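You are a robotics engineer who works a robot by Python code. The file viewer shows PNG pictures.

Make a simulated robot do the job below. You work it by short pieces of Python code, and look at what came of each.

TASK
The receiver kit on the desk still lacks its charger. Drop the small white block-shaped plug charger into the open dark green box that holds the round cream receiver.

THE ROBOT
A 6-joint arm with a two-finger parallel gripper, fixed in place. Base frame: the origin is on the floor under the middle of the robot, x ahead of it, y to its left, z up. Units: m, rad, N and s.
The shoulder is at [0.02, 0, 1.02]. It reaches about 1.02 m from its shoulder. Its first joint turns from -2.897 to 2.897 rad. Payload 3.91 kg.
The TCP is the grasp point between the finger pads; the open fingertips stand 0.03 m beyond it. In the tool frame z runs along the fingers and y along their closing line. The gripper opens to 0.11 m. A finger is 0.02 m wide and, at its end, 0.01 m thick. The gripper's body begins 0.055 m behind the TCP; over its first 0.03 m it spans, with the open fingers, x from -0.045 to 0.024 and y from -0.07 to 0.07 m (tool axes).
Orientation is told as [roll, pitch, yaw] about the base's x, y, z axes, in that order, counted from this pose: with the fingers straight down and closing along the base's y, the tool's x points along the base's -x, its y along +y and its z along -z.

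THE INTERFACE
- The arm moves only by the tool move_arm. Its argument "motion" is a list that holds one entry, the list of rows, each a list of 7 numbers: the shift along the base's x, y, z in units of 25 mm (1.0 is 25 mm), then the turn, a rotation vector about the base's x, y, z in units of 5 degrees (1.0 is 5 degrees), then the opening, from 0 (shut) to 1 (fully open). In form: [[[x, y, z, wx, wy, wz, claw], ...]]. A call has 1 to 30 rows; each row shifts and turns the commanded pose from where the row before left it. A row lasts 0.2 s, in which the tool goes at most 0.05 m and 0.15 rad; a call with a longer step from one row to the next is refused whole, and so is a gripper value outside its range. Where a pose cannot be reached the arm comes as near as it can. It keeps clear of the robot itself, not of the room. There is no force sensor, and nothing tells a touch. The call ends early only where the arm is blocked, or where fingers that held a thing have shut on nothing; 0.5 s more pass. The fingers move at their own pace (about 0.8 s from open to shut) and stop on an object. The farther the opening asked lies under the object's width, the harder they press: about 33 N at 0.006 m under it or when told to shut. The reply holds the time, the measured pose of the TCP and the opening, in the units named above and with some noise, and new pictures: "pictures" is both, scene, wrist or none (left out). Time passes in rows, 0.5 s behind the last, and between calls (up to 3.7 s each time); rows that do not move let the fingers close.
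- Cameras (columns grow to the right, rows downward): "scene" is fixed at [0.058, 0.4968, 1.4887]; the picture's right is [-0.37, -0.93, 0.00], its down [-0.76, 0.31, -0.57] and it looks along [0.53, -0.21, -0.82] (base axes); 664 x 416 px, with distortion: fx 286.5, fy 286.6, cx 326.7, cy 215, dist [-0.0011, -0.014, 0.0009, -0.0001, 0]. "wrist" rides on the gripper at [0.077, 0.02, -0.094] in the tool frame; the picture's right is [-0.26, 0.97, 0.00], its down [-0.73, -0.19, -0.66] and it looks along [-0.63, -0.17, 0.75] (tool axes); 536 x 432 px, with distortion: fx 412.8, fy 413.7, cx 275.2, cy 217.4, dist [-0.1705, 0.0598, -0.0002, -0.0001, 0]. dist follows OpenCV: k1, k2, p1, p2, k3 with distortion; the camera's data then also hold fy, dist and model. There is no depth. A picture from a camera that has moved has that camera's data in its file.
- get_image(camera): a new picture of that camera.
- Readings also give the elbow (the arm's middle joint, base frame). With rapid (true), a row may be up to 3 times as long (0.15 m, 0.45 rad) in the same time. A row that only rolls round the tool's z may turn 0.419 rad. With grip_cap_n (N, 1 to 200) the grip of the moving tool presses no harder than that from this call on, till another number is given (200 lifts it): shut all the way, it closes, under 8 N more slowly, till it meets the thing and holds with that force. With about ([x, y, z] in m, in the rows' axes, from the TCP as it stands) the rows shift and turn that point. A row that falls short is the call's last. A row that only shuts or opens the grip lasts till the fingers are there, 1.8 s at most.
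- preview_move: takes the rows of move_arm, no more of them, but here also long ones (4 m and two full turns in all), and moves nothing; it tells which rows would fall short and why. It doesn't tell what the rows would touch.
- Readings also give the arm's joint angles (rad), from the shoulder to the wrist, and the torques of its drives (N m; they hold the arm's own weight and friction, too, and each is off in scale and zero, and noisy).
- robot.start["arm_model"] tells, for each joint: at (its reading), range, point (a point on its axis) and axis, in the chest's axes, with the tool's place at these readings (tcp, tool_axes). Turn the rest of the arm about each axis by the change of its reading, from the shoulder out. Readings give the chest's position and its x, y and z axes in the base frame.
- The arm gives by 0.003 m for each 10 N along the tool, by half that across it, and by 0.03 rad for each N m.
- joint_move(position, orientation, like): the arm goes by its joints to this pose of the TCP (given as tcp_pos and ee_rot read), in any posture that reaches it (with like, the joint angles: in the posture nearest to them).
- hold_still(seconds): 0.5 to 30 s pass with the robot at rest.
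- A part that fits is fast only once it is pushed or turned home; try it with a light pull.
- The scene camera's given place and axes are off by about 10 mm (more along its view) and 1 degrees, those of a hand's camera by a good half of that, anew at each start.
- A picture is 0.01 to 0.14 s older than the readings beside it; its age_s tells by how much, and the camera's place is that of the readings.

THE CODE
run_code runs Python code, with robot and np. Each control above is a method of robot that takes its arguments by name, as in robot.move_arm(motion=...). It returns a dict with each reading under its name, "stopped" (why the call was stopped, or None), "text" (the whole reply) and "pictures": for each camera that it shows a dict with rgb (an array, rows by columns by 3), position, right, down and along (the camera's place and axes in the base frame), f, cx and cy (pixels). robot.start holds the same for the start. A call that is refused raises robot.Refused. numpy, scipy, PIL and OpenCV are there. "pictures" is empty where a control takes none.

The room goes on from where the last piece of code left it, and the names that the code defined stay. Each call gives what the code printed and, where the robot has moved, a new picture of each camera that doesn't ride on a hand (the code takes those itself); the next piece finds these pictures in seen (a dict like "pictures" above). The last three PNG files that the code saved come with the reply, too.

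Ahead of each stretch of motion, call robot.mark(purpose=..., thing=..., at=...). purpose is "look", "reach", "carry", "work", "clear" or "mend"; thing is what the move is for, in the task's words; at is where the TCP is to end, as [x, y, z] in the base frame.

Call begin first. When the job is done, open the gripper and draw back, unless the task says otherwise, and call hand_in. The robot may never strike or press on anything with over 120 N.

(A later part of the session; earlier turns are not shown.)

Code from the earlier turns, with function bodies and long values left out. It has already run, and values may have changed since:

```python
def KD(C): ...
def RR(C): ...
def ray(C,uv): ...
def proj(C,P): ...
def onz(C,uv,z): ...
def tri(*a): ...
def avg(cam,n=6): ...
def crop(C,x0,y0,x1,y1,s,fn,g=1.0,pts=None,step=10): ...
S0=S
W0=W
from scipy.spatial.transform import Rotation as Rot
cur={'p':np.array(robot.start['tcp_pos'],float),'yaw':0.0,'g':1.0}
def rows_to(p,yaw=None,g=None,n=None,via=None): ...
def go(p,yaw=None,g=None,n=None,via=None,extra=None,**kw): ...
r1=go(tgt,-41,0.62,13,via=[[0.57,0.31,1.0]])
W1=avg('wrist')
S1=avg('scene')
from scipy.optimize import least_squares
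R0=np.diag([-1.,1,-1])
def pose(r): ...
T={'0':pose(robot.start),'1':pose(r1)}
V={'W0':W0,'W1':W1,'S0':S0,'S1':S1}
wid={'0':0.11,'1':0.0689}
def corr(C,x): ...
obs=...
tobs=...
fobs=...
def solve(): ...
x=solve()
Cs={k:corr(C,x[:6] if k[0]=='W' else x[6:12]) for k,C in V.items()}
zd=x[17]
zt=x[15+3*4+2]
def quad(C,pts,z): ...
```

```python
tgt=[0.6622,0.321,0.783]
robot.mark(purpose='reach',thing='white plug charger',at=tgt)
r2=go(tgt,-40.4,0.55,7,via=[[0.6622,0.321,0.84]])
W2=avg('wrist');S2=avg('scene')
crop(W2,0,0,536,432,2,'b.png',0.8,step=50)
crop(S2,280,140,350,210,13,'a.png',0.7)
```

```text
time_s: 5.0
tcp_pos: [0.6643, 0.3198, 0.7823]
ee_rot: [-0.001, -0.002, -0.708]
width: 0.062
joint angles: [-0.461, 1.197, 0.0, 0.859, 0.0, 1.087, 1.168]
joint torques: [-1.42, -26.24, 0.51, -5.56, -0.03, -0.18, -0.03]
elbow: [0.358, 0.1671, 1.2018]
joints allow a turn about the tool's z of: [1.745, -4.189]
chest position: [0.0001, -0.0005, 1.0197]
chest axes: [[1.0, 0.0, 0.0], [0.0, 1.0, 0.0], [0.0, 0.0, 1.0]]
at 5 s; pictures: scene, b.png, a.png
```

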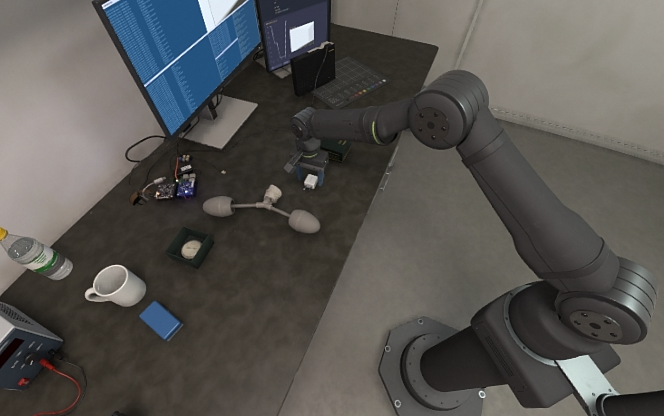

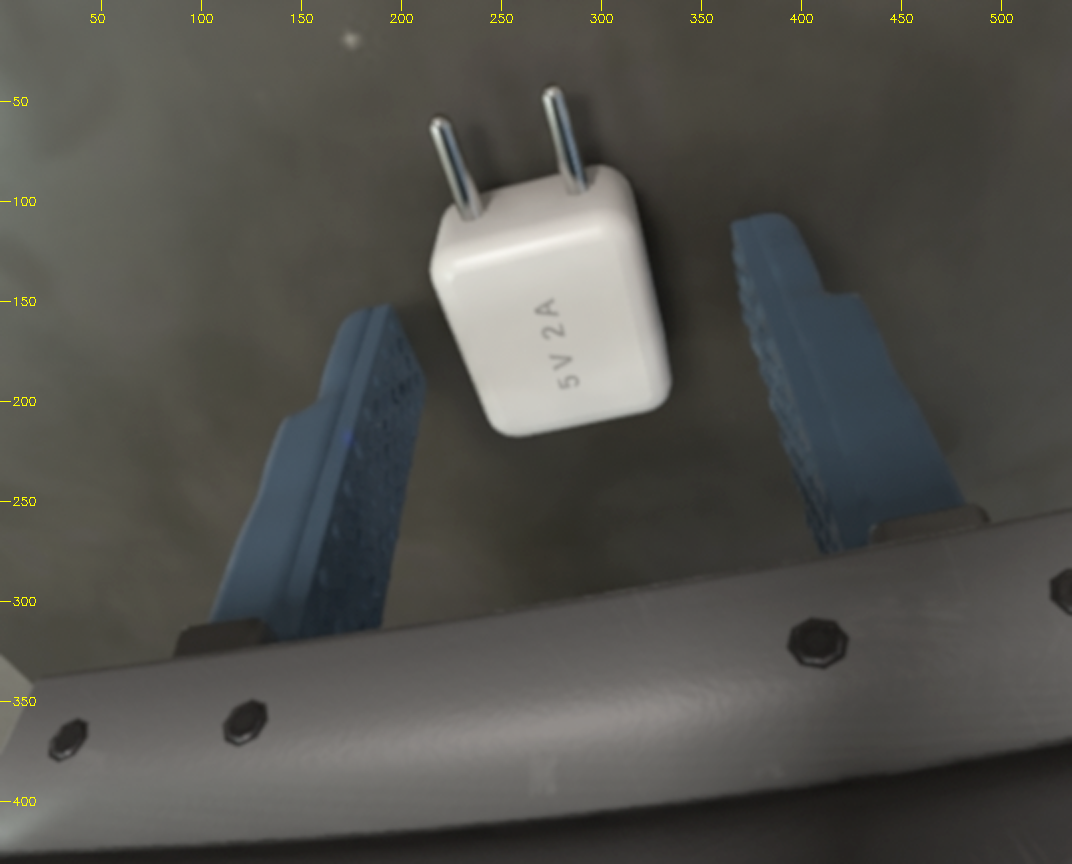

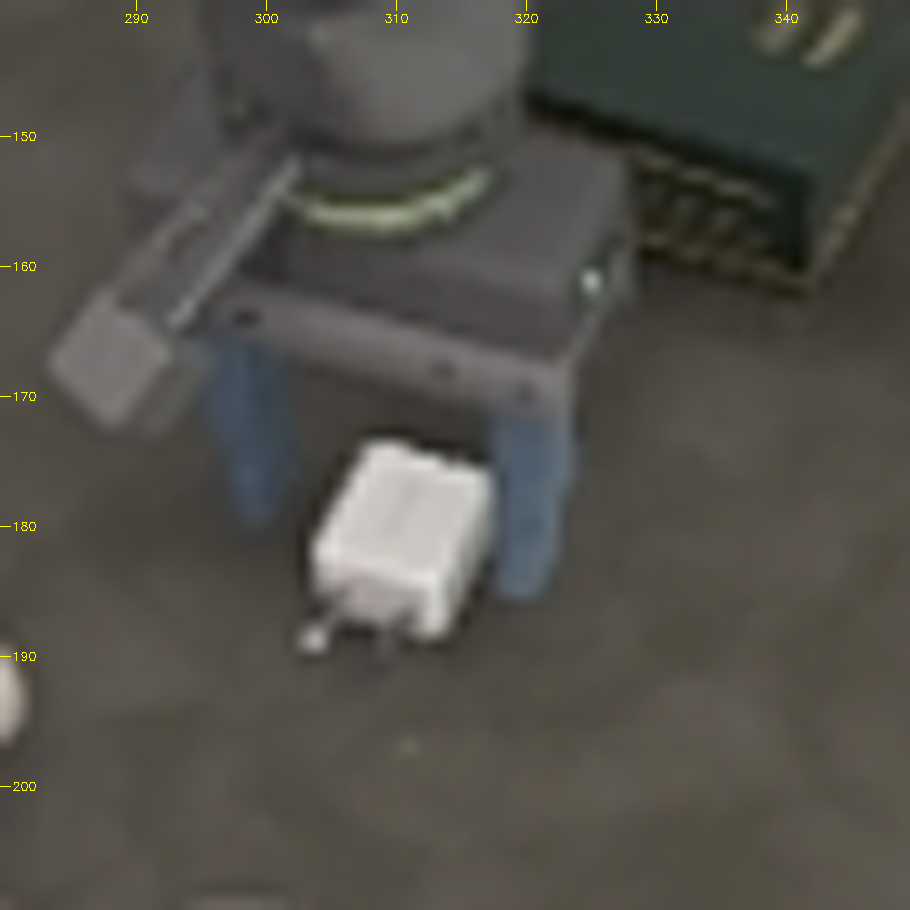

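```python
V['W2']=W2;V['S2']=S2;T['2']=pose(r2);wid['2']=.0615
obs['dust2']['W2']=(175,19.3);obs['p1']['W2']=(219,62.3);obs['p2']['W2']=(275.7,47);obs['A']['W2']=(272.7,153.5);obs['5']['W2']=(283.7,190)
fobs+=[('W2',1,-1,0,(193.5,151.7)),('W2',-1,-1,0,(212,190.5)),('W2',1,1,0,(365,111)),('S2',1,1,.004,(299.3,180.3)),('S2',1,-1,.004,(319.7,185.8))]
tobs['B'].pop('S0');tobs['A']['S2']=(320,169.6);tobs['B']['S2']=(313.7,168);tobs['C']['S2']=(298.5,163.9);tobs['C']['S1']=(298,151);tobs['A']['S0']=(430.5,166)
x=solve()
Cs={k:corr(C,x[:6] if k[0]=='W' else x[6:12]) for k,C in V.items()}
zd=x[17]; zt=x[15+3*4+2]
P=quad(Cs['W2'],[(338,202),(248,221),(212,132),(317,106)],zt-.002)
print(T['2'][1].T@(P.mean(0)-T['2'][0]))
for h in(.04,.045,.05):print(quad(Cs['S0'],[(182.8,226),(207.8,234),(191.3,261.8),(164.6,251.6)],zd+h))
print(onz(Cs['S0'],(197.2,268.8),zd),onz(Cs['S0'],(213.8,242),zd))
```

```text
[-0.0026  0.0007 -0.0084  0.0025  0.0055 -0.003   0.0008  0.0016 -0.0085
  0.0223  0.0058  0.0172  0.0093  0.0302  0.0008] 15.122070204439575
[-0.6  0.2 -2.1  0.3  0.7 -0.4  0.1  0.2 -0.6  1.5  0.4  1.1  0.3  0.2
  0.8 -0.4  0.1  0.4  0.4  0.2 -0.3 -0.2 -0.4  0.  -0.2  0.  -0.3  0.
 -0.   0.4  0.5 -0.3  0.8 -0.2 -0.2 -0.9  0.3  0.5  0.4 -0.  -0.4 -0.3
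 -0.5  0.2 -0.3  0.4  0.4 -0.2 -0.2  0.2 -0.4  0.1  0.2  0.1 -0.5 -0.1
 -0.1  0.1  0.1  0.  -0.1  0.2 -0.1  0.2  0.1 -0.5  0.1  0.2  0.8  0.7
 -0.2  0.1  0.2 -0.3  0.4  0.3  0.7  0.2  0.1  0.  -0.3  0.5  0.7  0.3
  1.2  2.3 -0.2  1.8  0.1  1.4 -0.2 -0.9  0.4 -0.9  0.3 -0.5  0.2 -0.3
 -0.2 -0.4 -0.1 -0.9 -0.3 -0.3 -0.3 -0.7 -0.5 -1.9  0.   0.3 -0.4 -0.8
 -0.4]
dust2 [0.6088 0.3372 0.7394] [0.0009 0.0011 0.0025]
dust1 [0.7167 0.34   0.7412] [0.0057 0.0016 0.0061]
p1 [0.6279 0.3373 0.753 ] [0.0009 0.0011 0.0026]
p2 [0.6403 0.3514 0.7522] [0.001  0.0011 0.003 ]
A [0.6577 0.3242 0.7645] [0.0011 0.0013 0.0027]
5 [0.6698 0.3134 0.7641] [0.0011 0.0013 0.0026]
lid [0.7126 0.1851 0.7491] [0.0014 0.0018 0.0027]
[ 0.0248 -0.0466 -0.0646  0.0247 -0.0263 -0.0646  0.0246  0.0235 -0.0647]
[0.6639 0.319  0.7625] [0.0357 0.0407 0.0356 0.0405] [-130.0832  138.9328   49.5473  -40.9234]
[-0.0001 -0.0008  0.0198]
[0.5488 0.7262 0.7794] [0.0837 0.09   0.0873 0.0873] [-129.5767  143.1304   48.7366  -39.1542]
[[0.6104 0.7312 0.7794]
 [0.5571 0.6667 0.7794]
 [0.4851 0.7207 0.7794]
 [0.5427 0.7863 0.7794]]
[0.5454 0.7246 0.7844] [0.0831 0.0894 0.0867 0.0867] [-129.5767  143.1304   48.7366  -39.1542]
[[0.6065 0.7296 0.7844]
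 [0.5536 0.6655 0.7844]
 [0.4821 0.7191 0.7844]
 [0.5393 0.7843 0.7844]]
[0.5419 0.723  0.7894] [0.0825 0.0888 0.0861 0.0861] [-129.5767  143.1304   48.7366  -39.1542]
[[0.6026 0.7279 0.7894]
 [0.55   0.6643 0.7894]
 [0.479  0.7176 0.7894]
 [0.5358 0.7823 0.7894]]
[0.4815 0.72   0.7394] [0.5511 0.6633 0.7394]
at 5 s; pictures: none, as the robot has not moved
```

```python
tgt=[0.662,0.3206,0.7788]
robot.mark(purpose='reach',thing='white plug charger',at=tgt)
r3=go(tgt,None,0.45,2,extra=[[0,0,0,0,0,0,0.]],grip_cap_n=20)
W3=avg('wrist')
crop(W3,0,0,536,432,2,'b.png',0.8,step=50)
```

```text
time_s: 6.6
tcp_pos: [0.6636, 0.3182, 0.7781]
ee_rot: [-0.001, -0.002, -0.708]
width: 0.0352
joint angles: [-0.459, 1.201, 0.0, 0.864, 0.0, 1.079, 1.168]
joint torques: [-1.09, -26.07, 0.28, -5.31, 0.06, -0.11, -0.1]
elbow: [0.3599, 0.1671, 1.1982]
joints allow a turn about the tool's z of: [1.745, -4.189]
chest position: [0.0001, -0.0005, 1.0197]
chest axes: [[1.0, 0.0, 0.0], [0.0, 1.0, 0.0], [0.0, 0.0, 1.0]]
at 7 s; pictures: scene, b.png
```

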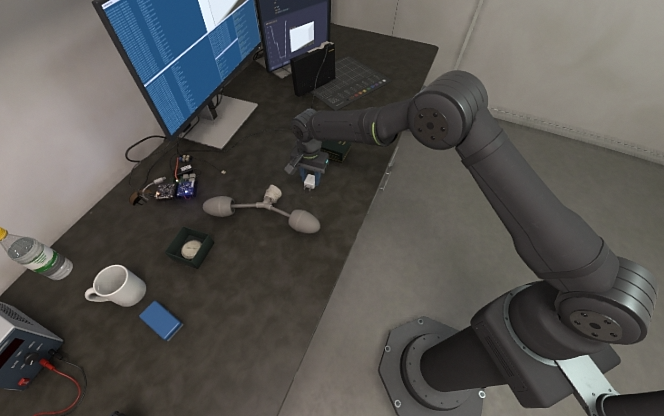

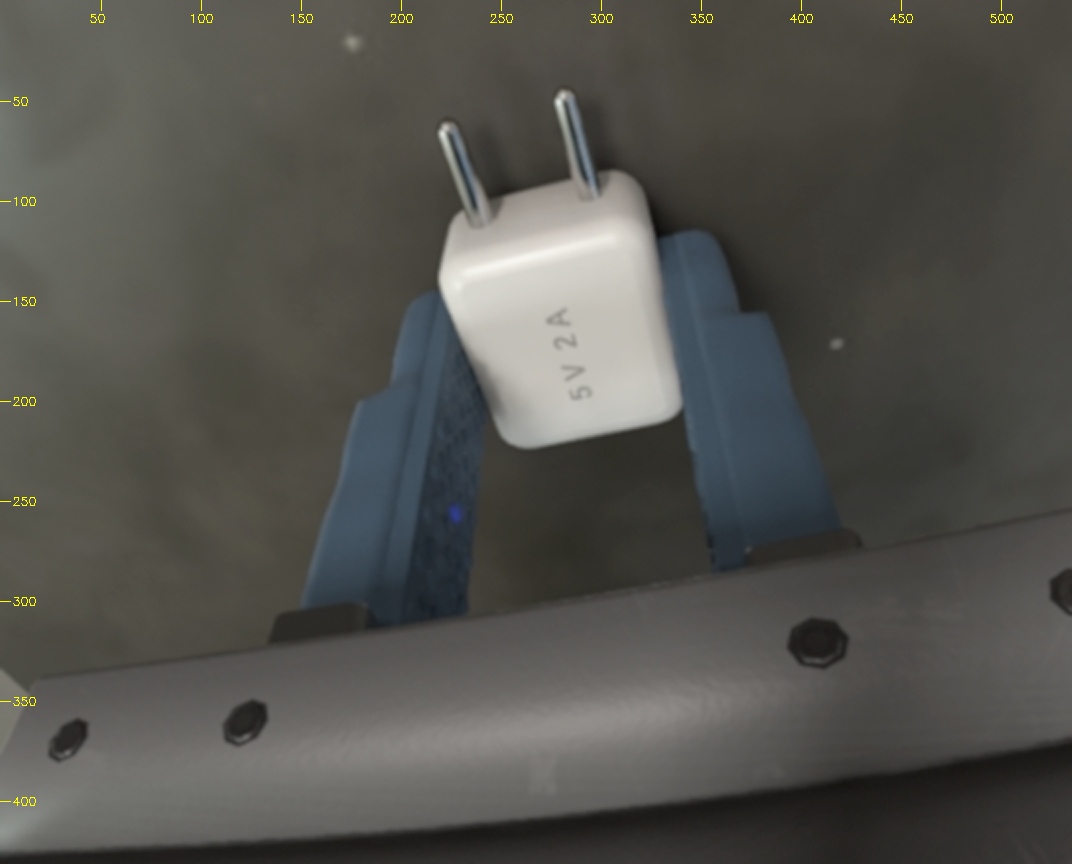

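```python
tgt=[0.545,0.714,0.875]
via=[[0.662,0.3206,0.96],[0.57,0.62,0.95]]
rows,_=rows_to(tgt,-39.5,0,15,via)
print(cur['p']+np.cumsum(np.array(rows)[:,:3],0)*.025)
pv=robot.preview_move(motion=[rows])['text'];print(pv)
assert 'every row' in pv
robot.mark(purpose='carry',thing='white plug charger',at=tgt)
r4=go(tgt,-39.5,0,15,via)
W4=avg('wrist');S4=avg('scene')
crop(W4,0,0,536,432,2,'b.png',0.6,step=50)
crop(S4,120,180,230,280,9,'a.png',0.6)
```

```text
[[0.662  0.3207 0.7842]
 [0.6615 0.3221 0.8002]
 [0.6597 0.3282 0.8253]
 [0.6547 0.3443 0.8556]
 [0.6458 0.3734 0.8843]
 [0.6336 0.4136 0.9061]
 [0.6194 0.4604 0.9195]
 [0.6045 0.5097 0.9253]
 [0.59   0.5583 0.9247]
 [0.5766 0.6035 0.9189]
 [0.5651 0.6427 0.9095]
 [0.556  0.6742 0.8981]
 [0.5497 0.6967 0.8868]
 [0.5461 0.7098 0.8782]
 [0.545  0.714  0.875 ]]
would fall short: row 10, 11, 12, 13, 14, 15 (row 10: joint 3 at its end (1 is at the shoulder); short by 0.013 m and 0.0 rad; no clear posture reaches the last pose from here)
Traceback (most recent call last):
  File "code11", line 7, in <module>
    assert 'every row' in pv
           ^^^^^^^^^^^^^^^^^
AssertionError
at 7 s; pictures: scene
```

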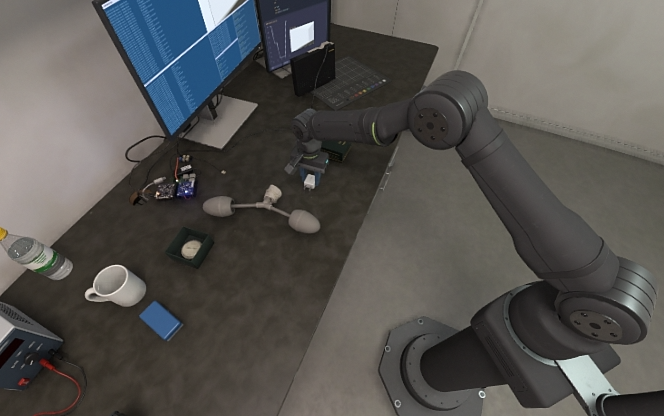

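```python
from math import comb
cur['tilt']=0.
def Ror(yaw,tilt): return Rot.from_euler('z',yaw,degrees=True)*Rot.from_euler('y',-tilt,degrees=True)
def rows2(p,yaw=None,tilt=None,g=None,n=6,via=None,c=None):
    c=c or cur
    new={'p':np.array(p,float),'yaw':c['yaw'] if yaw is None else yaw,'tilt':c['tilt'] if tilt is None else tilt,'g':c['g'] if g is None else g}
    ctrl=[c['p']]+[np.array(v,float) for v in (via or [])]+[new['p']]
    u=np.linspace(0,1,400); m=len(ctrl)-1
    B=sum(comb(m,i)*(u**i*(1-u)**(m-i))[:,None]*q for i,q in enumerate(ctrl))
    L=np.r_[0,np.cumsum(np.linalg.norm(np.diff(B,axis=0),axis=1))]
    s=(1-np.cos(np.linspace(0,np.pi,n+1)))/2
    P=np.array([np.interp(s*L[-1],L,B[:,k]) for k in range(3)]).T
    f=lambda k,t:c[k]+(new[k]-c[k])*t
    Rs=[Ror(f('yaw',t),f('tilt',t)) for t in s]
    rows=[[*((P[i+1]-P[i])/.025),*((Rs[i+1]*Rs[i].inv()).as_rotvec(degrees=True)/5),f('g',s[i+1])] for i in range(n)]
    return [[float(v) for v in r] for r in rows],new
def go2(rn,extra=None,**kw):
    rows,new=rn
    if extra: rows=rows+extra; new['g']=extra[-1][6]
    r=robot.move_arm(motion=[rows],**kw); cur.update(new); print(r['text']); return r
er=np.array([np.cos(np.radians(50.5)),np.sin(np.radians(50.5)),0])
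bc=np.array([0.546,0.723,0])
fin=bc-0.011*er+[0,0,0.803]; hov=bc-0.048*er+[0,0,0.872]
via=[[0.662,0.3206,0.96],[0.57,0.52,0.93]]
rn=rows2(hov,50.5,25,0,19,via)
rn2=rows2(fin,n=6,c=rn[1])
print(Ror(50.5,25).as_matrix()@R0,hov,fin)
print(cur['p']+np.cumsum(np.array(rn[0])[:,:3],0)*.025, np.radians(5)*np.linalg.norm(np.array(rn[0])[:,3:6],axis=1).max())
print(robot.preview_move(motion=[rn[0]+rn2[0]])['text'])
print(robot.preview_move(motion=[rn[0]+rn2[0]+[[*(er*.005/.025),0,0,0,0]]*5])['text'])
```

```text
[[-0.5765 -0.7716  0.2688]
 [-0.6993  0.6361  0.3261]
 [-0.4226  0.     -0.9063]] [0.5155 0.686  0.872 ] [0.539  0.7145 0.803 ]
[[0.662  0.3206 0.7821]
 [0.6618 0.321  0.7918]
 [0.6611 0.3225 0.8076]
 [0.6592 0.3268 0.8287]
 [0.6548 0.3365 0.8533]
 [0.6469 0.3542 0.8778]
 [0.6353 0.3803 0.8974]
 [0.6213 0.4127 0.91  ]
 [0.6062 0.4482 0.9158]
 [0.591  0.4848 0.9165]
 [0.5763 0.5209 0.9135]
 [0.5627 0.5554 0.908 ]
 [0.5505 0.5873 0.9012]
 [0.5399 0.6158 0.894 ]
 [0.5311 0.6402 0.8869]
 [0.5243 0.6598 0.8808]
 [0.5194 0.6742 0.876 ]
 [0.5164 0.683  0.873 ]
 [0.5155 0.686  0.872 ]] 0.13587023778304932
every row is in reach
every row is in reach
at 7 s; pictures: scene
```

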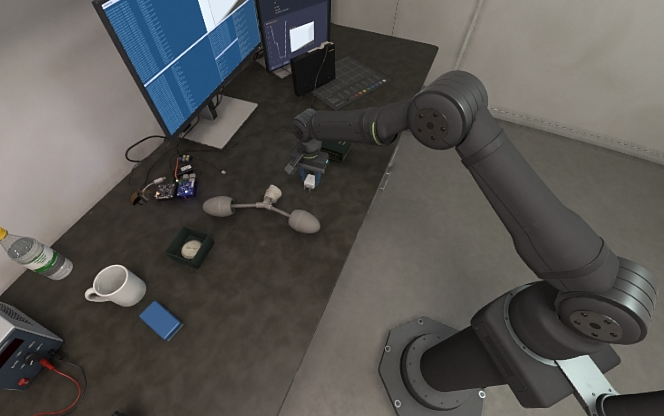

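```python
robot.mark(purpose='carry',thing='white plug charger',at=[float(v) for v in hov])
r4=go2(rn)
W4=avg('wrist');S4=avg('scene')
crop(W4,0,0,536,432,2,'b.png',0.6,step=50)
crop(S4,140,190,250,290,9,'a.png',0.6)
```

```text
time_s: 10.7
tcp_pos: [0.5139, 0.6853, 0.8717]
ee_rot: [0.001, -0.441, 0.881]
width: 0.0352
joint angles: [-0.953, 1.208, 0.0, 0.644, -0.038, 0.852, 0.091]
joint torques: [-0.97, -27.24, 0.17, -6.87, 0.01, -0.72, -0.05]
elbow: [0.2377, 0.3069, 1.1957]
joints allow a turn about the tool's z of: [2.793, -2.967]
chest position: [0.0001, -0.0005, 1.0197]
chest axes: [[1.0, 0.0, 0.0], [0.0, 1.0, 0.0], [0.0, 0.0, 1.0]]
at 11 s; pictures: scene, b.png, a.png
```

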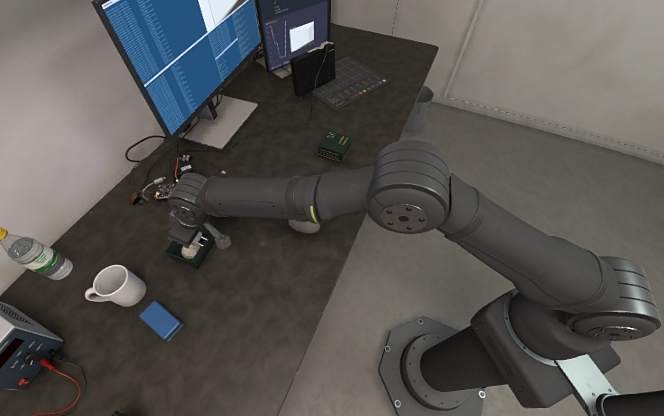

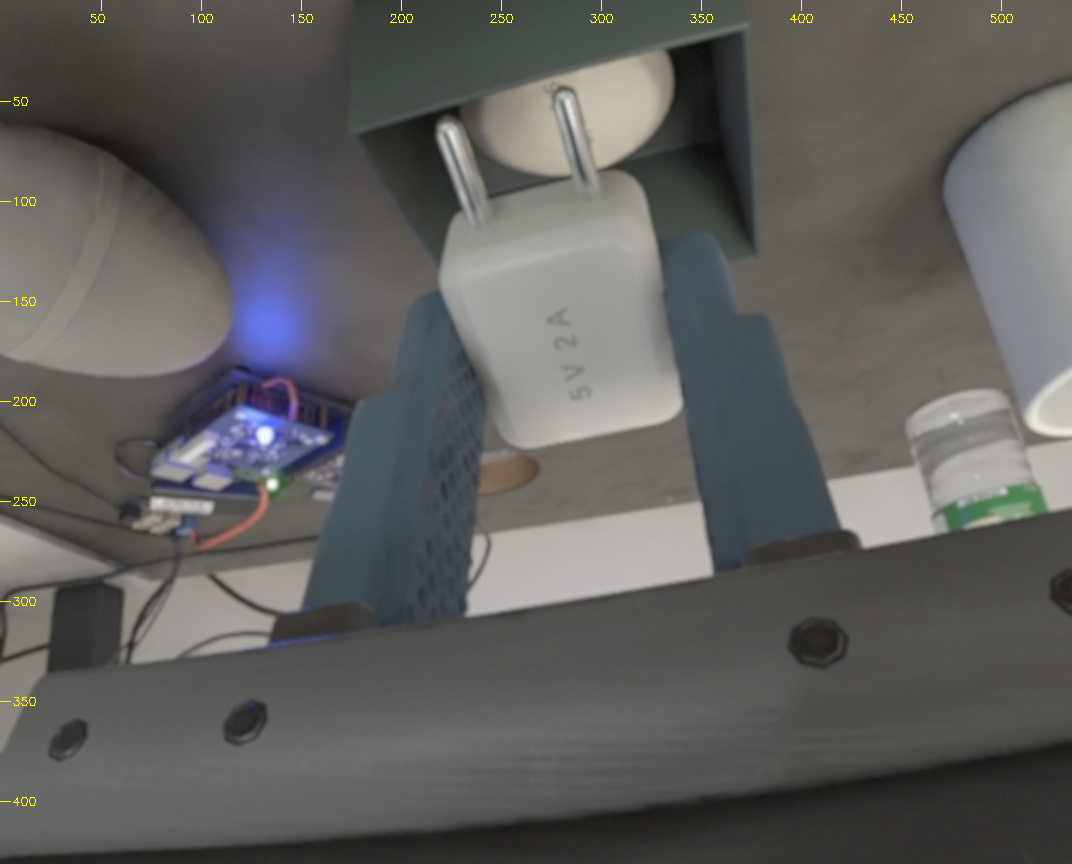

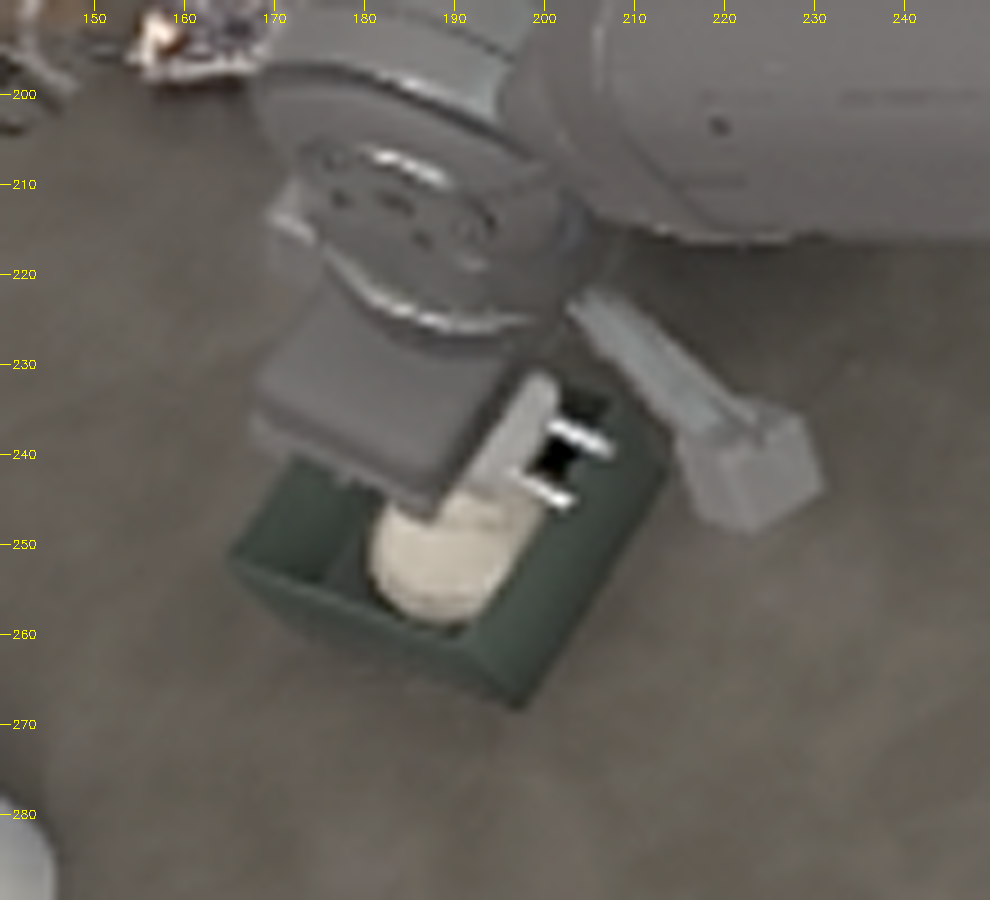

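```python
V['W4']=W4;V['S4']=S4;T['4']=pose(r4);wid['4']=.0352
obs['bNR']={'W4':(177,66),'S0':(207.8,234)}
obs['bNL']={'W4':(373.5,12),'S0':(191.3,261.8)}
obs['bFL']={'W4':(379,127.5),'S0':(164.6,251.6)}
obs['led']={'W4':(132,217),'S0':(186,191.3)}
obs['led2']={'W4':(136,241),'S0':(176.5,180.3)}
x=solve()
Cs={k:corr(C,x[:6] if k[0]=='W' else x[6:12]) for k,C in V.items()}
crop(W4,165,0,395,140,5,'b.png',0.55)
crop(S0,170,230,210,265,25,'c.png',1.2,step=5)
for z in (.78,.785,.79): print(z,[onz(Cs['W4'],obs[k]['W4'],z) for k in ('bNR','bNL','bFL')])
print('prongs',tri((Cs['W4'],(223,63)),(Cs['S4'],(207,239.5))),tri((Cs['W4'],(281.5,47)),(Cs['S4'],(202.5,245.3))))
p,R=T['4'];print(p+R@[.038,-.0095,.026],p+R@[.038,.0095,.026])
```

```text
[-0.0026  0.0007 -0.0085  0.0026  0.0054 -0.0029  0.0003  0.0016 -0.0091
  0.0224  0.0052  0.0168  0.0093  0.0303  0.0008] 15.911571610218683
[-0.7  0.2 -2.1  0.3  0.7 -0.4  0.   0.2 -0.6  1.5  0.3  1.1  0.3  0.3
  0.8 -0.5  0.1  0.4  0.4  0.2 -0.3 -0.2 -0.4  0.  -0.2  0.  -0.3  0.
 -0.   0.4  0.5 -0.4  0.8 -0.2 -0.1 -0.9  0.3  0.5  0.4 -0.  -0.4 -0.3
 -0.5  0.2 -0.3  0.4  0.4 -0.2 -0.2  0.1 -0.4  0.1  0.2  0.  -0.5 -0.1
 -0.1  0.1  0.1 -0.  -0.1  0.2 -0.1  0.  -0.   0.  -0.   0.  -0.2 -0.4
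 -0.6 -0.2  0.3  0.1  1.   0.1 -0.   0.1 -0.1  0.1 -0.   0.2 -0.1  0.2
  0.1 -0.5  0.1  0.2  0.9  0.7 -0.1  0.1  0.2 -0.3  0.4  0.3  0.8  0.2
  0.1  0.1 -0.3  0.5  0.7  0.4  1.2  2.3 -0.2  1.8  0.1  1.4 -0.1 -0.8
  0.4 -0.9  0.3 -0.5  0.2 -0.2 -0.2 -0.4 -0.1 -0.9 -0.3 -0.3 -0.3 -0.7
 -0.5 -1.9  0.   0.2 -0.4 -0.8 -0.4]
dust2 [0.6088 0.3372 0.7395] [0.0007 0.0009 0.0022]
dust1 [0.7164 0.34   0.7415] [0.0057 0.0015 0.006 ]
p1 [0.6278 0.3373 0.7531] [0.0007 0.0009 0.0024]
p2 [0.6403 0.3514 0.7522] [0.0008 0.0009 0.0028]
A [0.6576 0.3243 0.7646] [0.001  0.0012 0.0025]
5 [0.6698 0.3134 0.7641] [0.001  0.0012 0.0023]
lid [0.7127 0.1851 0.7492] [0.0014 0.0018 0.0025]
bNR [0.5583 0.6672 0.7779] [0.0081 0.0037 0.0093]
bNL [0.4814 0.7188 0.7874] [0.0018 0.0031 0.0041]
bFL [0.5345 0.7825 0.7893] [0.0023 0.0032 0.0029]
led [0.757  0.7142 0.7623] [0.006  0.0022 0.0039]
led2 [0.8222 0.7408 0.7569] [0.0064 0.0024 0.0039]
[ 0.0248 -0.0466 -0.0647  0.0248 -0.0263 -0.0646  0.0245  0.0235 -0.0647]
0.78 [array([0.5564, 0.6664, 0.78  ]), array([0.4845, 0.7249, 0.78  ]), array([0.5416, 0.7943, 0.78  ])]
0.785 [array([0.552 , 0.6643, 0.785 ]), array([0.4825, 0.7209, 0.785 ]), array([0.5376, 0.7879, 0.785 ])]
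0.79 [array([0.5475, 0.6622, 0.79  ]), array([0.4805, 0.7168, 0.79  ]), array([0.5336, 0.7815, 0.79  ])]
prongs (array([0.509 , 0.6609, 0.824 ]), [np.float64(0.00034287244058393574), np.float64(0.00034287244058389774)]) (array([0.4945, 0.6741, 0.824 ]), [np.float64(0.001194050733389328), np.float64(0.0011940507333890883)])
[0.5064 0.6613 0.832 ] [0.4917 0.6734 0.832 ]
at 11 s; pictures: b.png, c.png
```

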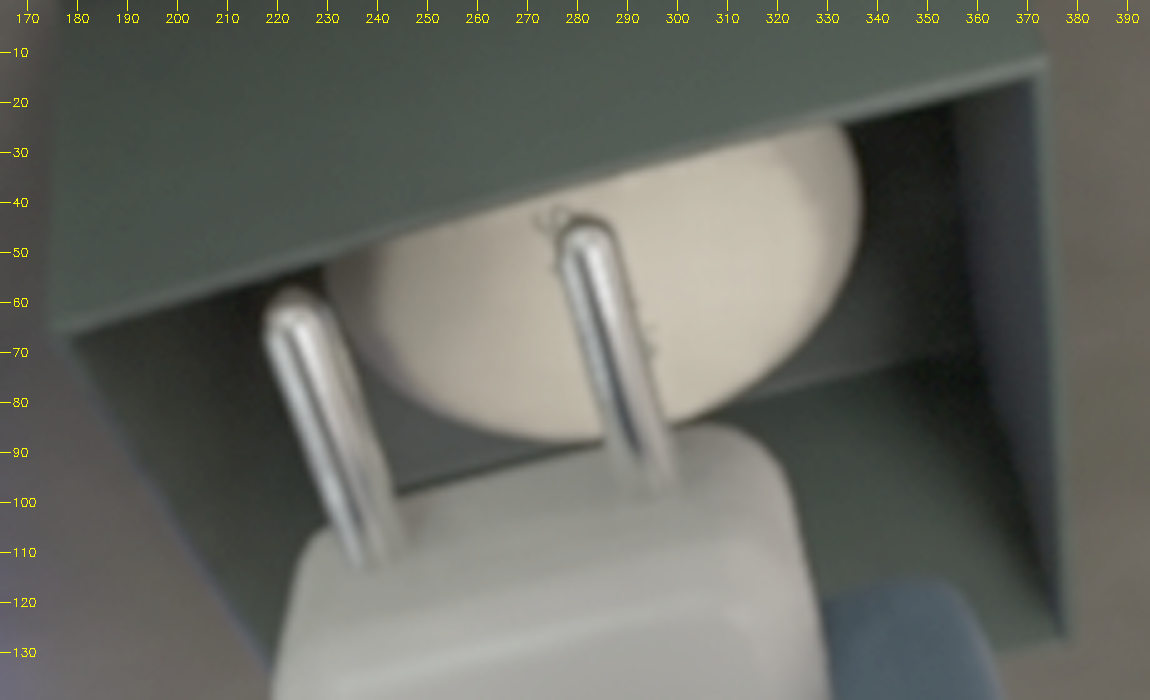

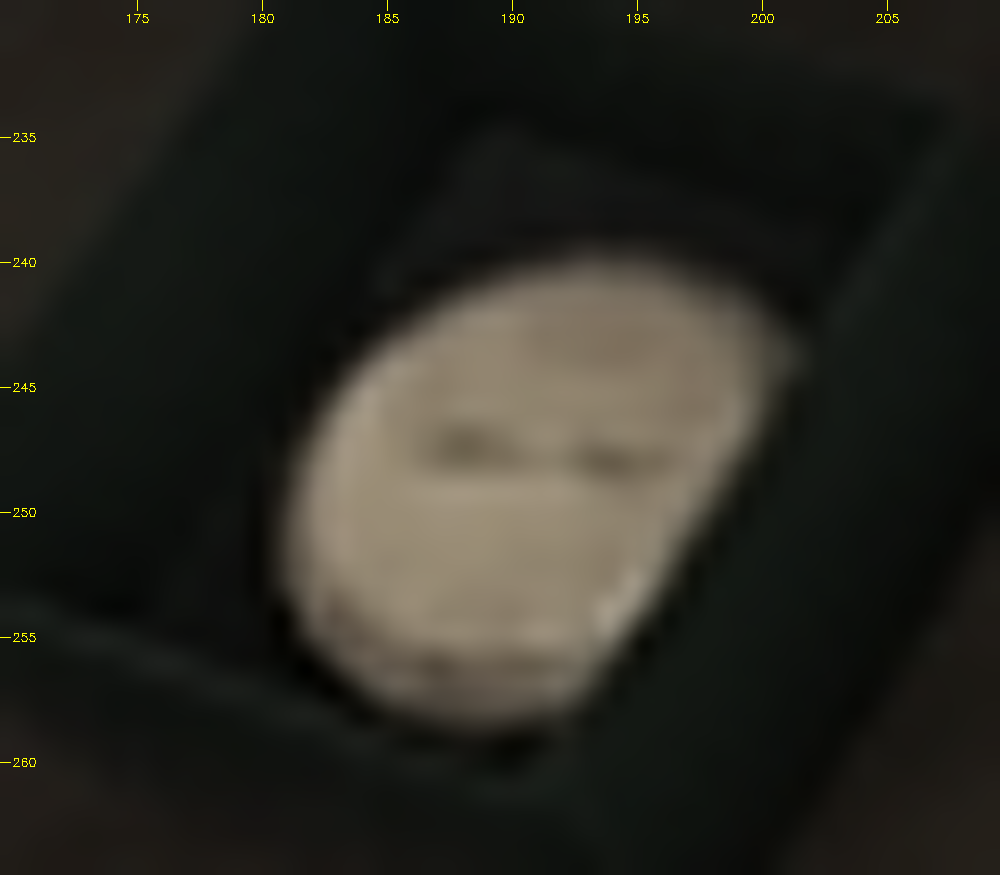

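```python
Cw,Cc=Cs['W4'],Cs['S0']
print('text near',tri((Cw,(276,42)),(Cc,(196.3,248.2))),'far',tri((Cw,(291,73)),(Cc,(186.3,247.2))))
print('floor corner',tri((Cw,(360,68)),(Cc,(173.5,256.5))), onz(Cw,(360,68),.742),onz(Cw,(360,68),.747))
ew=[(229.5,54),(245,78.5),(255,84),(270,87.5),(285,87.5),(305,82.5),(320,74),(331,62),(336.5,47),(336,33)]
es=[(200,241.8),(194,239.5),(188,240.8),(183.5,244.2),(181,249),(180.7,252.5)]
def circ(P):
    s=least_squares(lambda c:np.linalg.norm(P[:,:2]-c[:2],axis=1)-c[2],[*P.mean(0)[:2],.03]);return s.x
for z in (.75,.755,.76,.765,.77):
    print(z,circ(np.array([onz(Cw,u,z) for u in ew])),circ(np.array([onz(Cc,u,z) for u in es])))
p3,R3=pose(r3)
for i in (2,3): print('prong in tool',R3.T@(x[15+3*i:18+3*i]-p3))
el=np.array([-er[1],er[0],0])
bc=(onz(Cw,(175,66),.787)+onz(Cw,(379,127.5),.787))/2;print(bc)
for u in [(175,66),(374,11),(379,127.5)]:
    d=onz(Cw,u,.787)-bc;print(d@er,d@el)
R=T['4'][1]
for n,q in dict(prong=[.041,0,.0255],low=[.0205,0,.038],far=[-.0205,0,.038],ftip=[.01,.028,.03],ftip2=[-.01,.028,.03],fstep=[.01,.035,.01],body=[.024,.07,-.055]).items():
    d=R@q;print(n,np.array([d@er,d@el,d[2]]))
print(T['4'][0]-cur['p'])
```

```text
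text near (array([0.5298, 0.7066, 0.7675]), [np.float64(0.0003390428134113612), np.float64(0.00033904281341150114)]) far (array([0.5533, 0.7375, 0.7531]), [np.float64(1.5071191200852618e-05), np.float64(1.5071191200999591e-05)])
floor corner (array([0.5327, 0.774 , 0.7519]), [np.float64(0.003293786161929098), np.float64(0.0032937861619292946)]) [0.5348 0.7813 0.742 ] [0.5318 0.7766 0.747 ]
0.75 [0.5438 0.7253 0.0304] [0.5461 0.7255 0.0297]
0.755 [0.5405 0.722  0.0295] [0.5428 0.724  0.0295]
0.76 [0.5371 0.7186 0.0287] [0.5394 0.7224 0.0293]
0.765 [0.5337 0.7152 0.0278] [0.5361 0.7209 0.0291]
0.77 [0.5304 0.7119 0.027 ] [0.5328 0.7194 0.0289]
prong in tool [ 0.0396 -0.0087  0.0249]
prong in tool [0.0394 0.0101 0.0258]
[0.5433 0.724  0.787 ]
-0.04267549415616727 -0.04462952259758957
-0.04332885336755989 0.044766167590445154
0.04267549415616727 0.04462952259758957
prong [-0.0262  0.     -0.0406]
low [-0.0023  0.     -0.0431]
far [ 0.0348  0.     -0.0256]
ftip [ 0.0038  0.028  -0.0314]
ftip2 [ 0.0218  0.028  -0.0228]
fstep [-0.0048  0.035  -0.0133]
body [-0.0452  0.07    0.0396]
[-0.0016 -0.0007 -0.0003]
at 11 s; pictures: none, as the robot has not moved
```

```python
fin=np.r_[bc[:2],0.804]-0.006*er+[0.0008,0.0004,0]
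rn=rows2(fin,n=8,via=[np.r_[fin[:2]-.008*er[:2],0.865],np.r_[fin[:2],0.85]])
PP=cur['p']+np.cumsum(np.array(rn[0])[:,:3],0)*.025
print(np.c_[(PP-bc)@er,(PP-bc)@el,PP[:,2]])
pv=robot.preview_move(motion=[rn[0]])['text'];assert 'every row' in pv,pv
robot.mark(purpose='carry',thing='white plug charger',at=[float(v) for v in fin])
r5=go2(rn)
W5=avg('wrist');S5=avg('scene')
crop(W5,0,0,536,432,2,'b.png',0.6,step=50)
crop(S5,140,190,250,290,9,'a.png',0.6)
```

```text
[[-0.0437 -0.0025  0.8713]
 [-0.0344 -0.0019  0.8686]
 [-0.0215 -0.0011  0.8618]
 [-0.0112 -0.0006  0.8483]
 [-0.0068 -0.0004  0.8317]
 [-0.0055 -0.0004  0.8172]
 [-0.0052 -0.0004  0.8074]
 [-0.0052 -0.0004  0.804 ]]
time_s: 12.6
tcp_pos: [0.5407, 0.7194, 0.8039]
ee_rot: [0.001, -0.439, 0.88]
width: 0.0352
joint angles: [-0.949, 1.457, 0.0, 0.312, -0.035, 0.934, 0.084]
joint torques: [-1.57, -29.03, 0.18, -6.7, -0.08, -0.69, 0.01]
elbow: [0.2614, 0.3393, 1.0962]
joints allow a turn about the tool's z of: [2.793, -2.967]
chest position: [0.0001, -0.0005, 1.0197]
chest axes: [[1.0, 0.0, 0.0], [0.0, 1.0, 0.0], [0.0, 0.0, 1.0]]
at 13 s; pictures: scene, b.png, a.png
```

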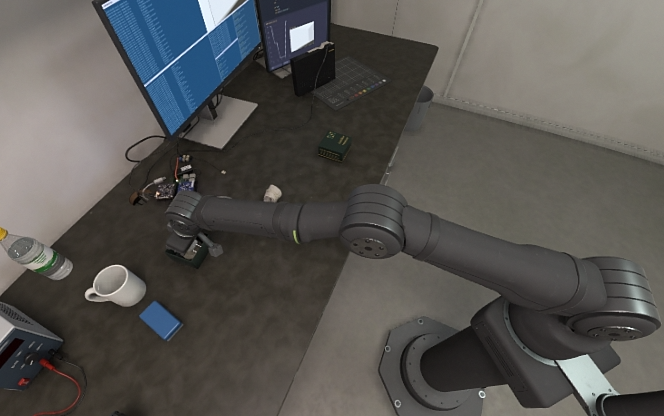

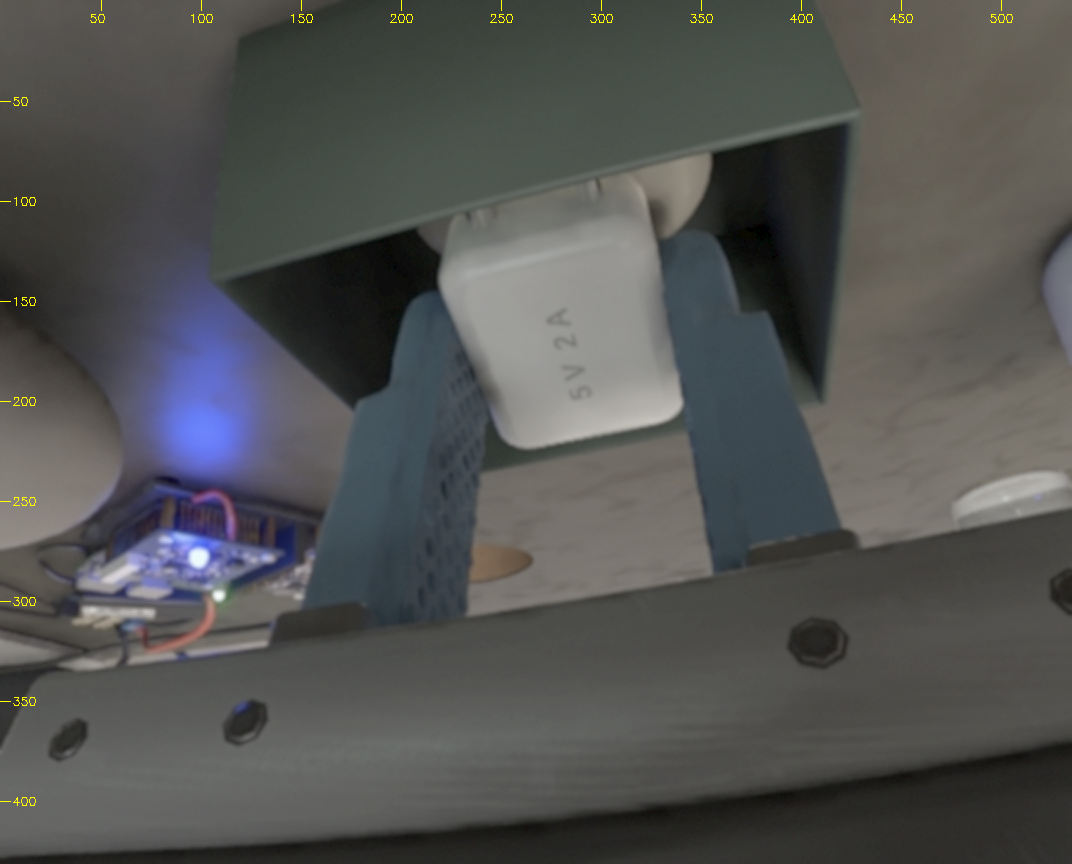

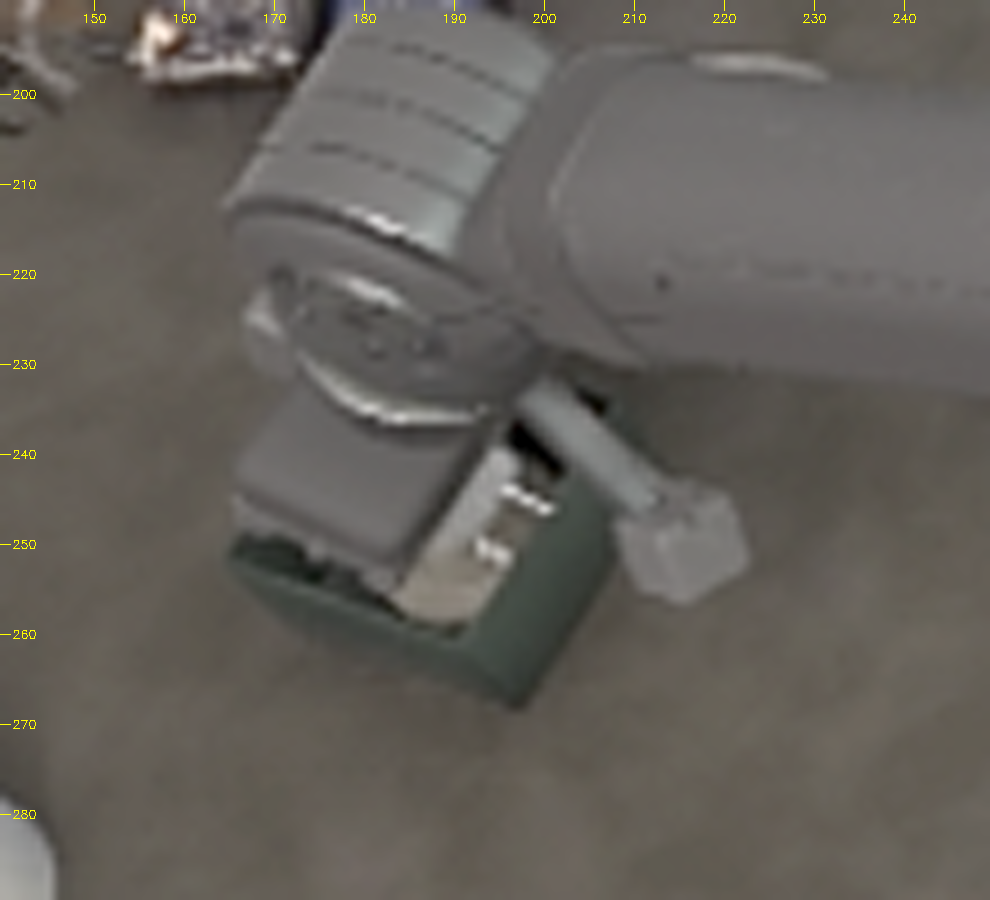

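```python
out=fin-0.085*er+[0,0,0.125]
rows,new=rows2(out,g=0.42,n=9,via=[fin+[0,0,0.08]-0.01*er],c={**cur,'g':0.42})
for r,g in zip(rows,[.42,.42,.42,.42,.55,.72,.88,1,1]): r[6]=g
new['g']=1.
rows=[[0,0,0,0,0,0,.42],[0,0,0,0,0,0,.42]]+rows
pv=robot.preview_move(motion=[rows])['text'];assert 'every row' in pv,pv
robot.mark(purpose='clear',thing='white plug charger',at=[float(v) for v in out])
r6=go2((rows,new))
W6=avg('wrist');S6=avg('scene')
crop(W6,0,0,536,432,2,'b.png',0.6,step=50)
crop(S6,155,218,225,278,14,'a.png',0.6)
```

```text
time_s: 15.7
tcp_pos: [0.486, 0.6523, 0.9279]
ee_rot: [-0.001, -0.434, 0.882]
width: 0.1098
joint angles: [-0.958, 1.028, 0.0, 0.848, -0.047, 0.833, 0.101]
joint torques: [-1.53, -24.58, 0.06, -6.68, 0.02, -0.52, -0.01]
elbow: [0.215, 0.281, 1.2634]
joints allow a turn about the tool's z of: [2.793, -2.967]
chest position: [0.0001, -0.0005, 1.0197]
chest axes: [[1.0, 0.0, 0.0], [0.0, 1.0, 0.0], [0.0, 0.0, 1.0]]
at 16 s; pictures: scene, b.png, a.png
```

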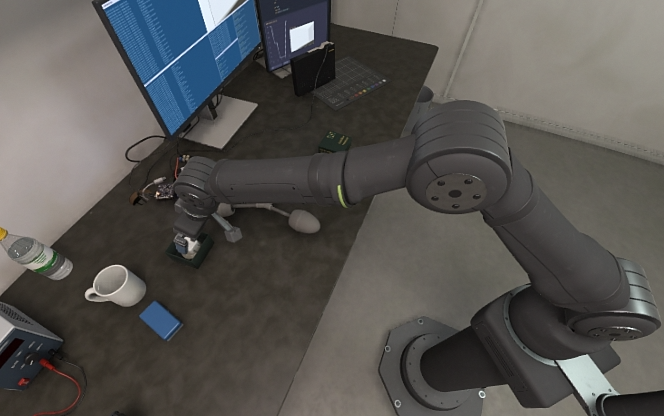

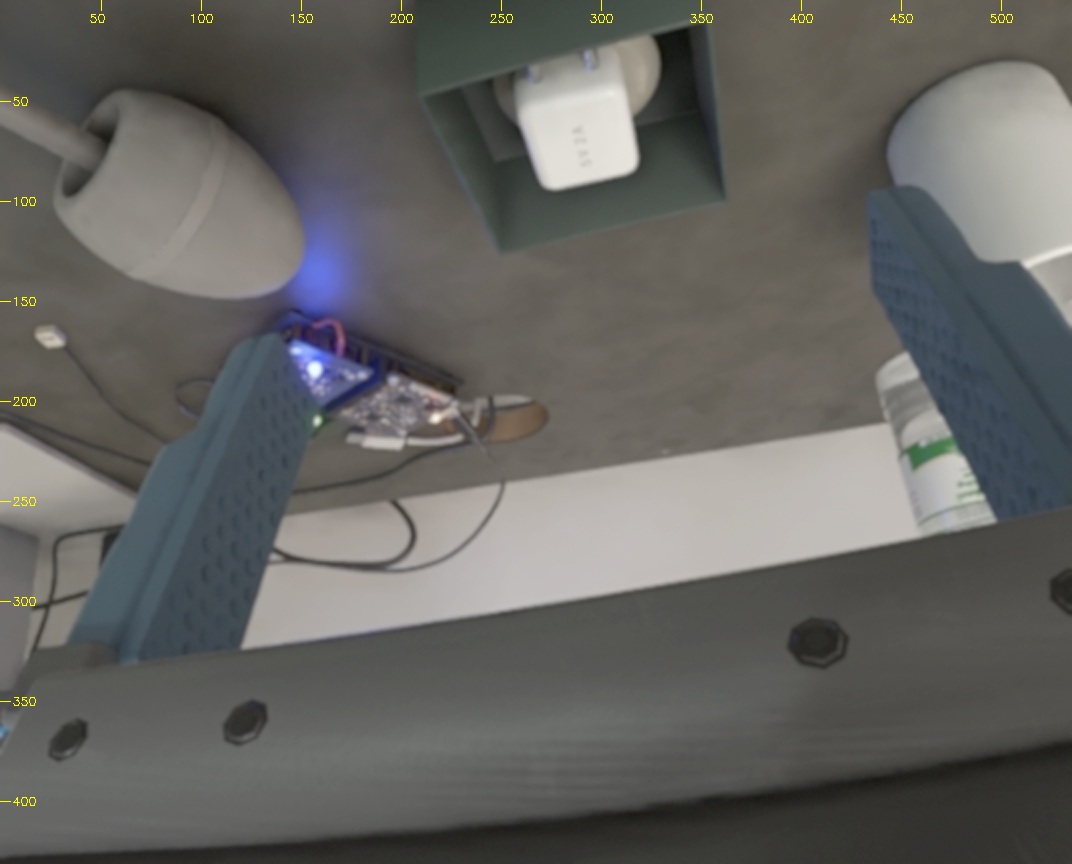

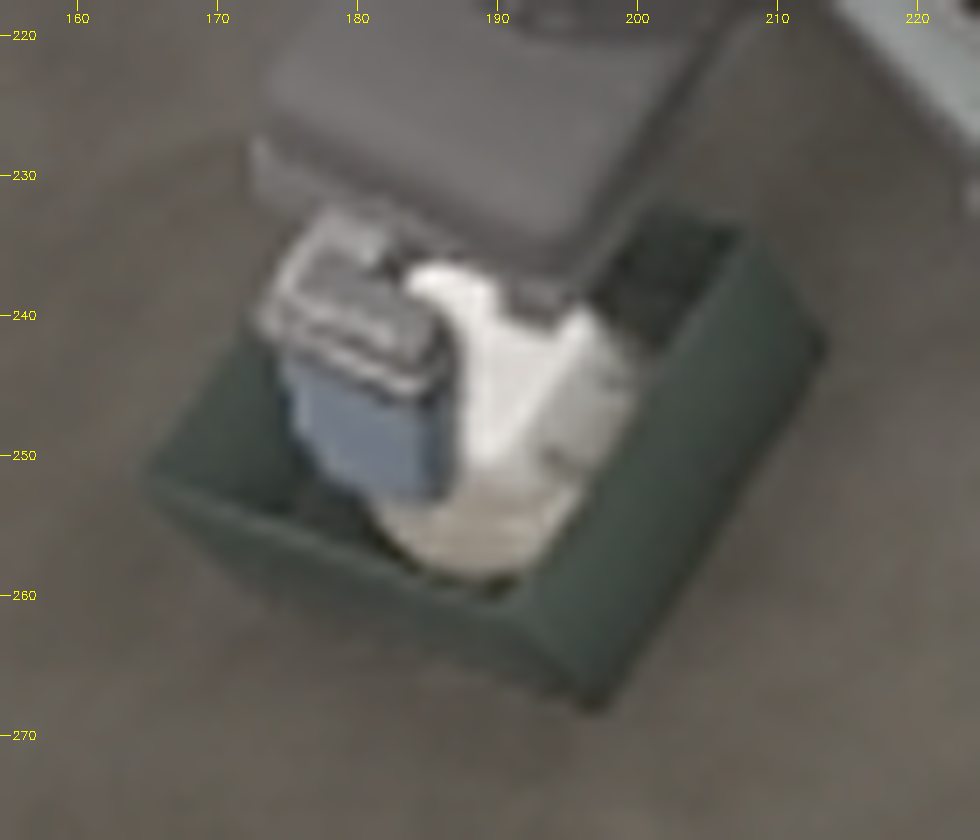

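Request:
hand_in()

```text
Handed in.
```

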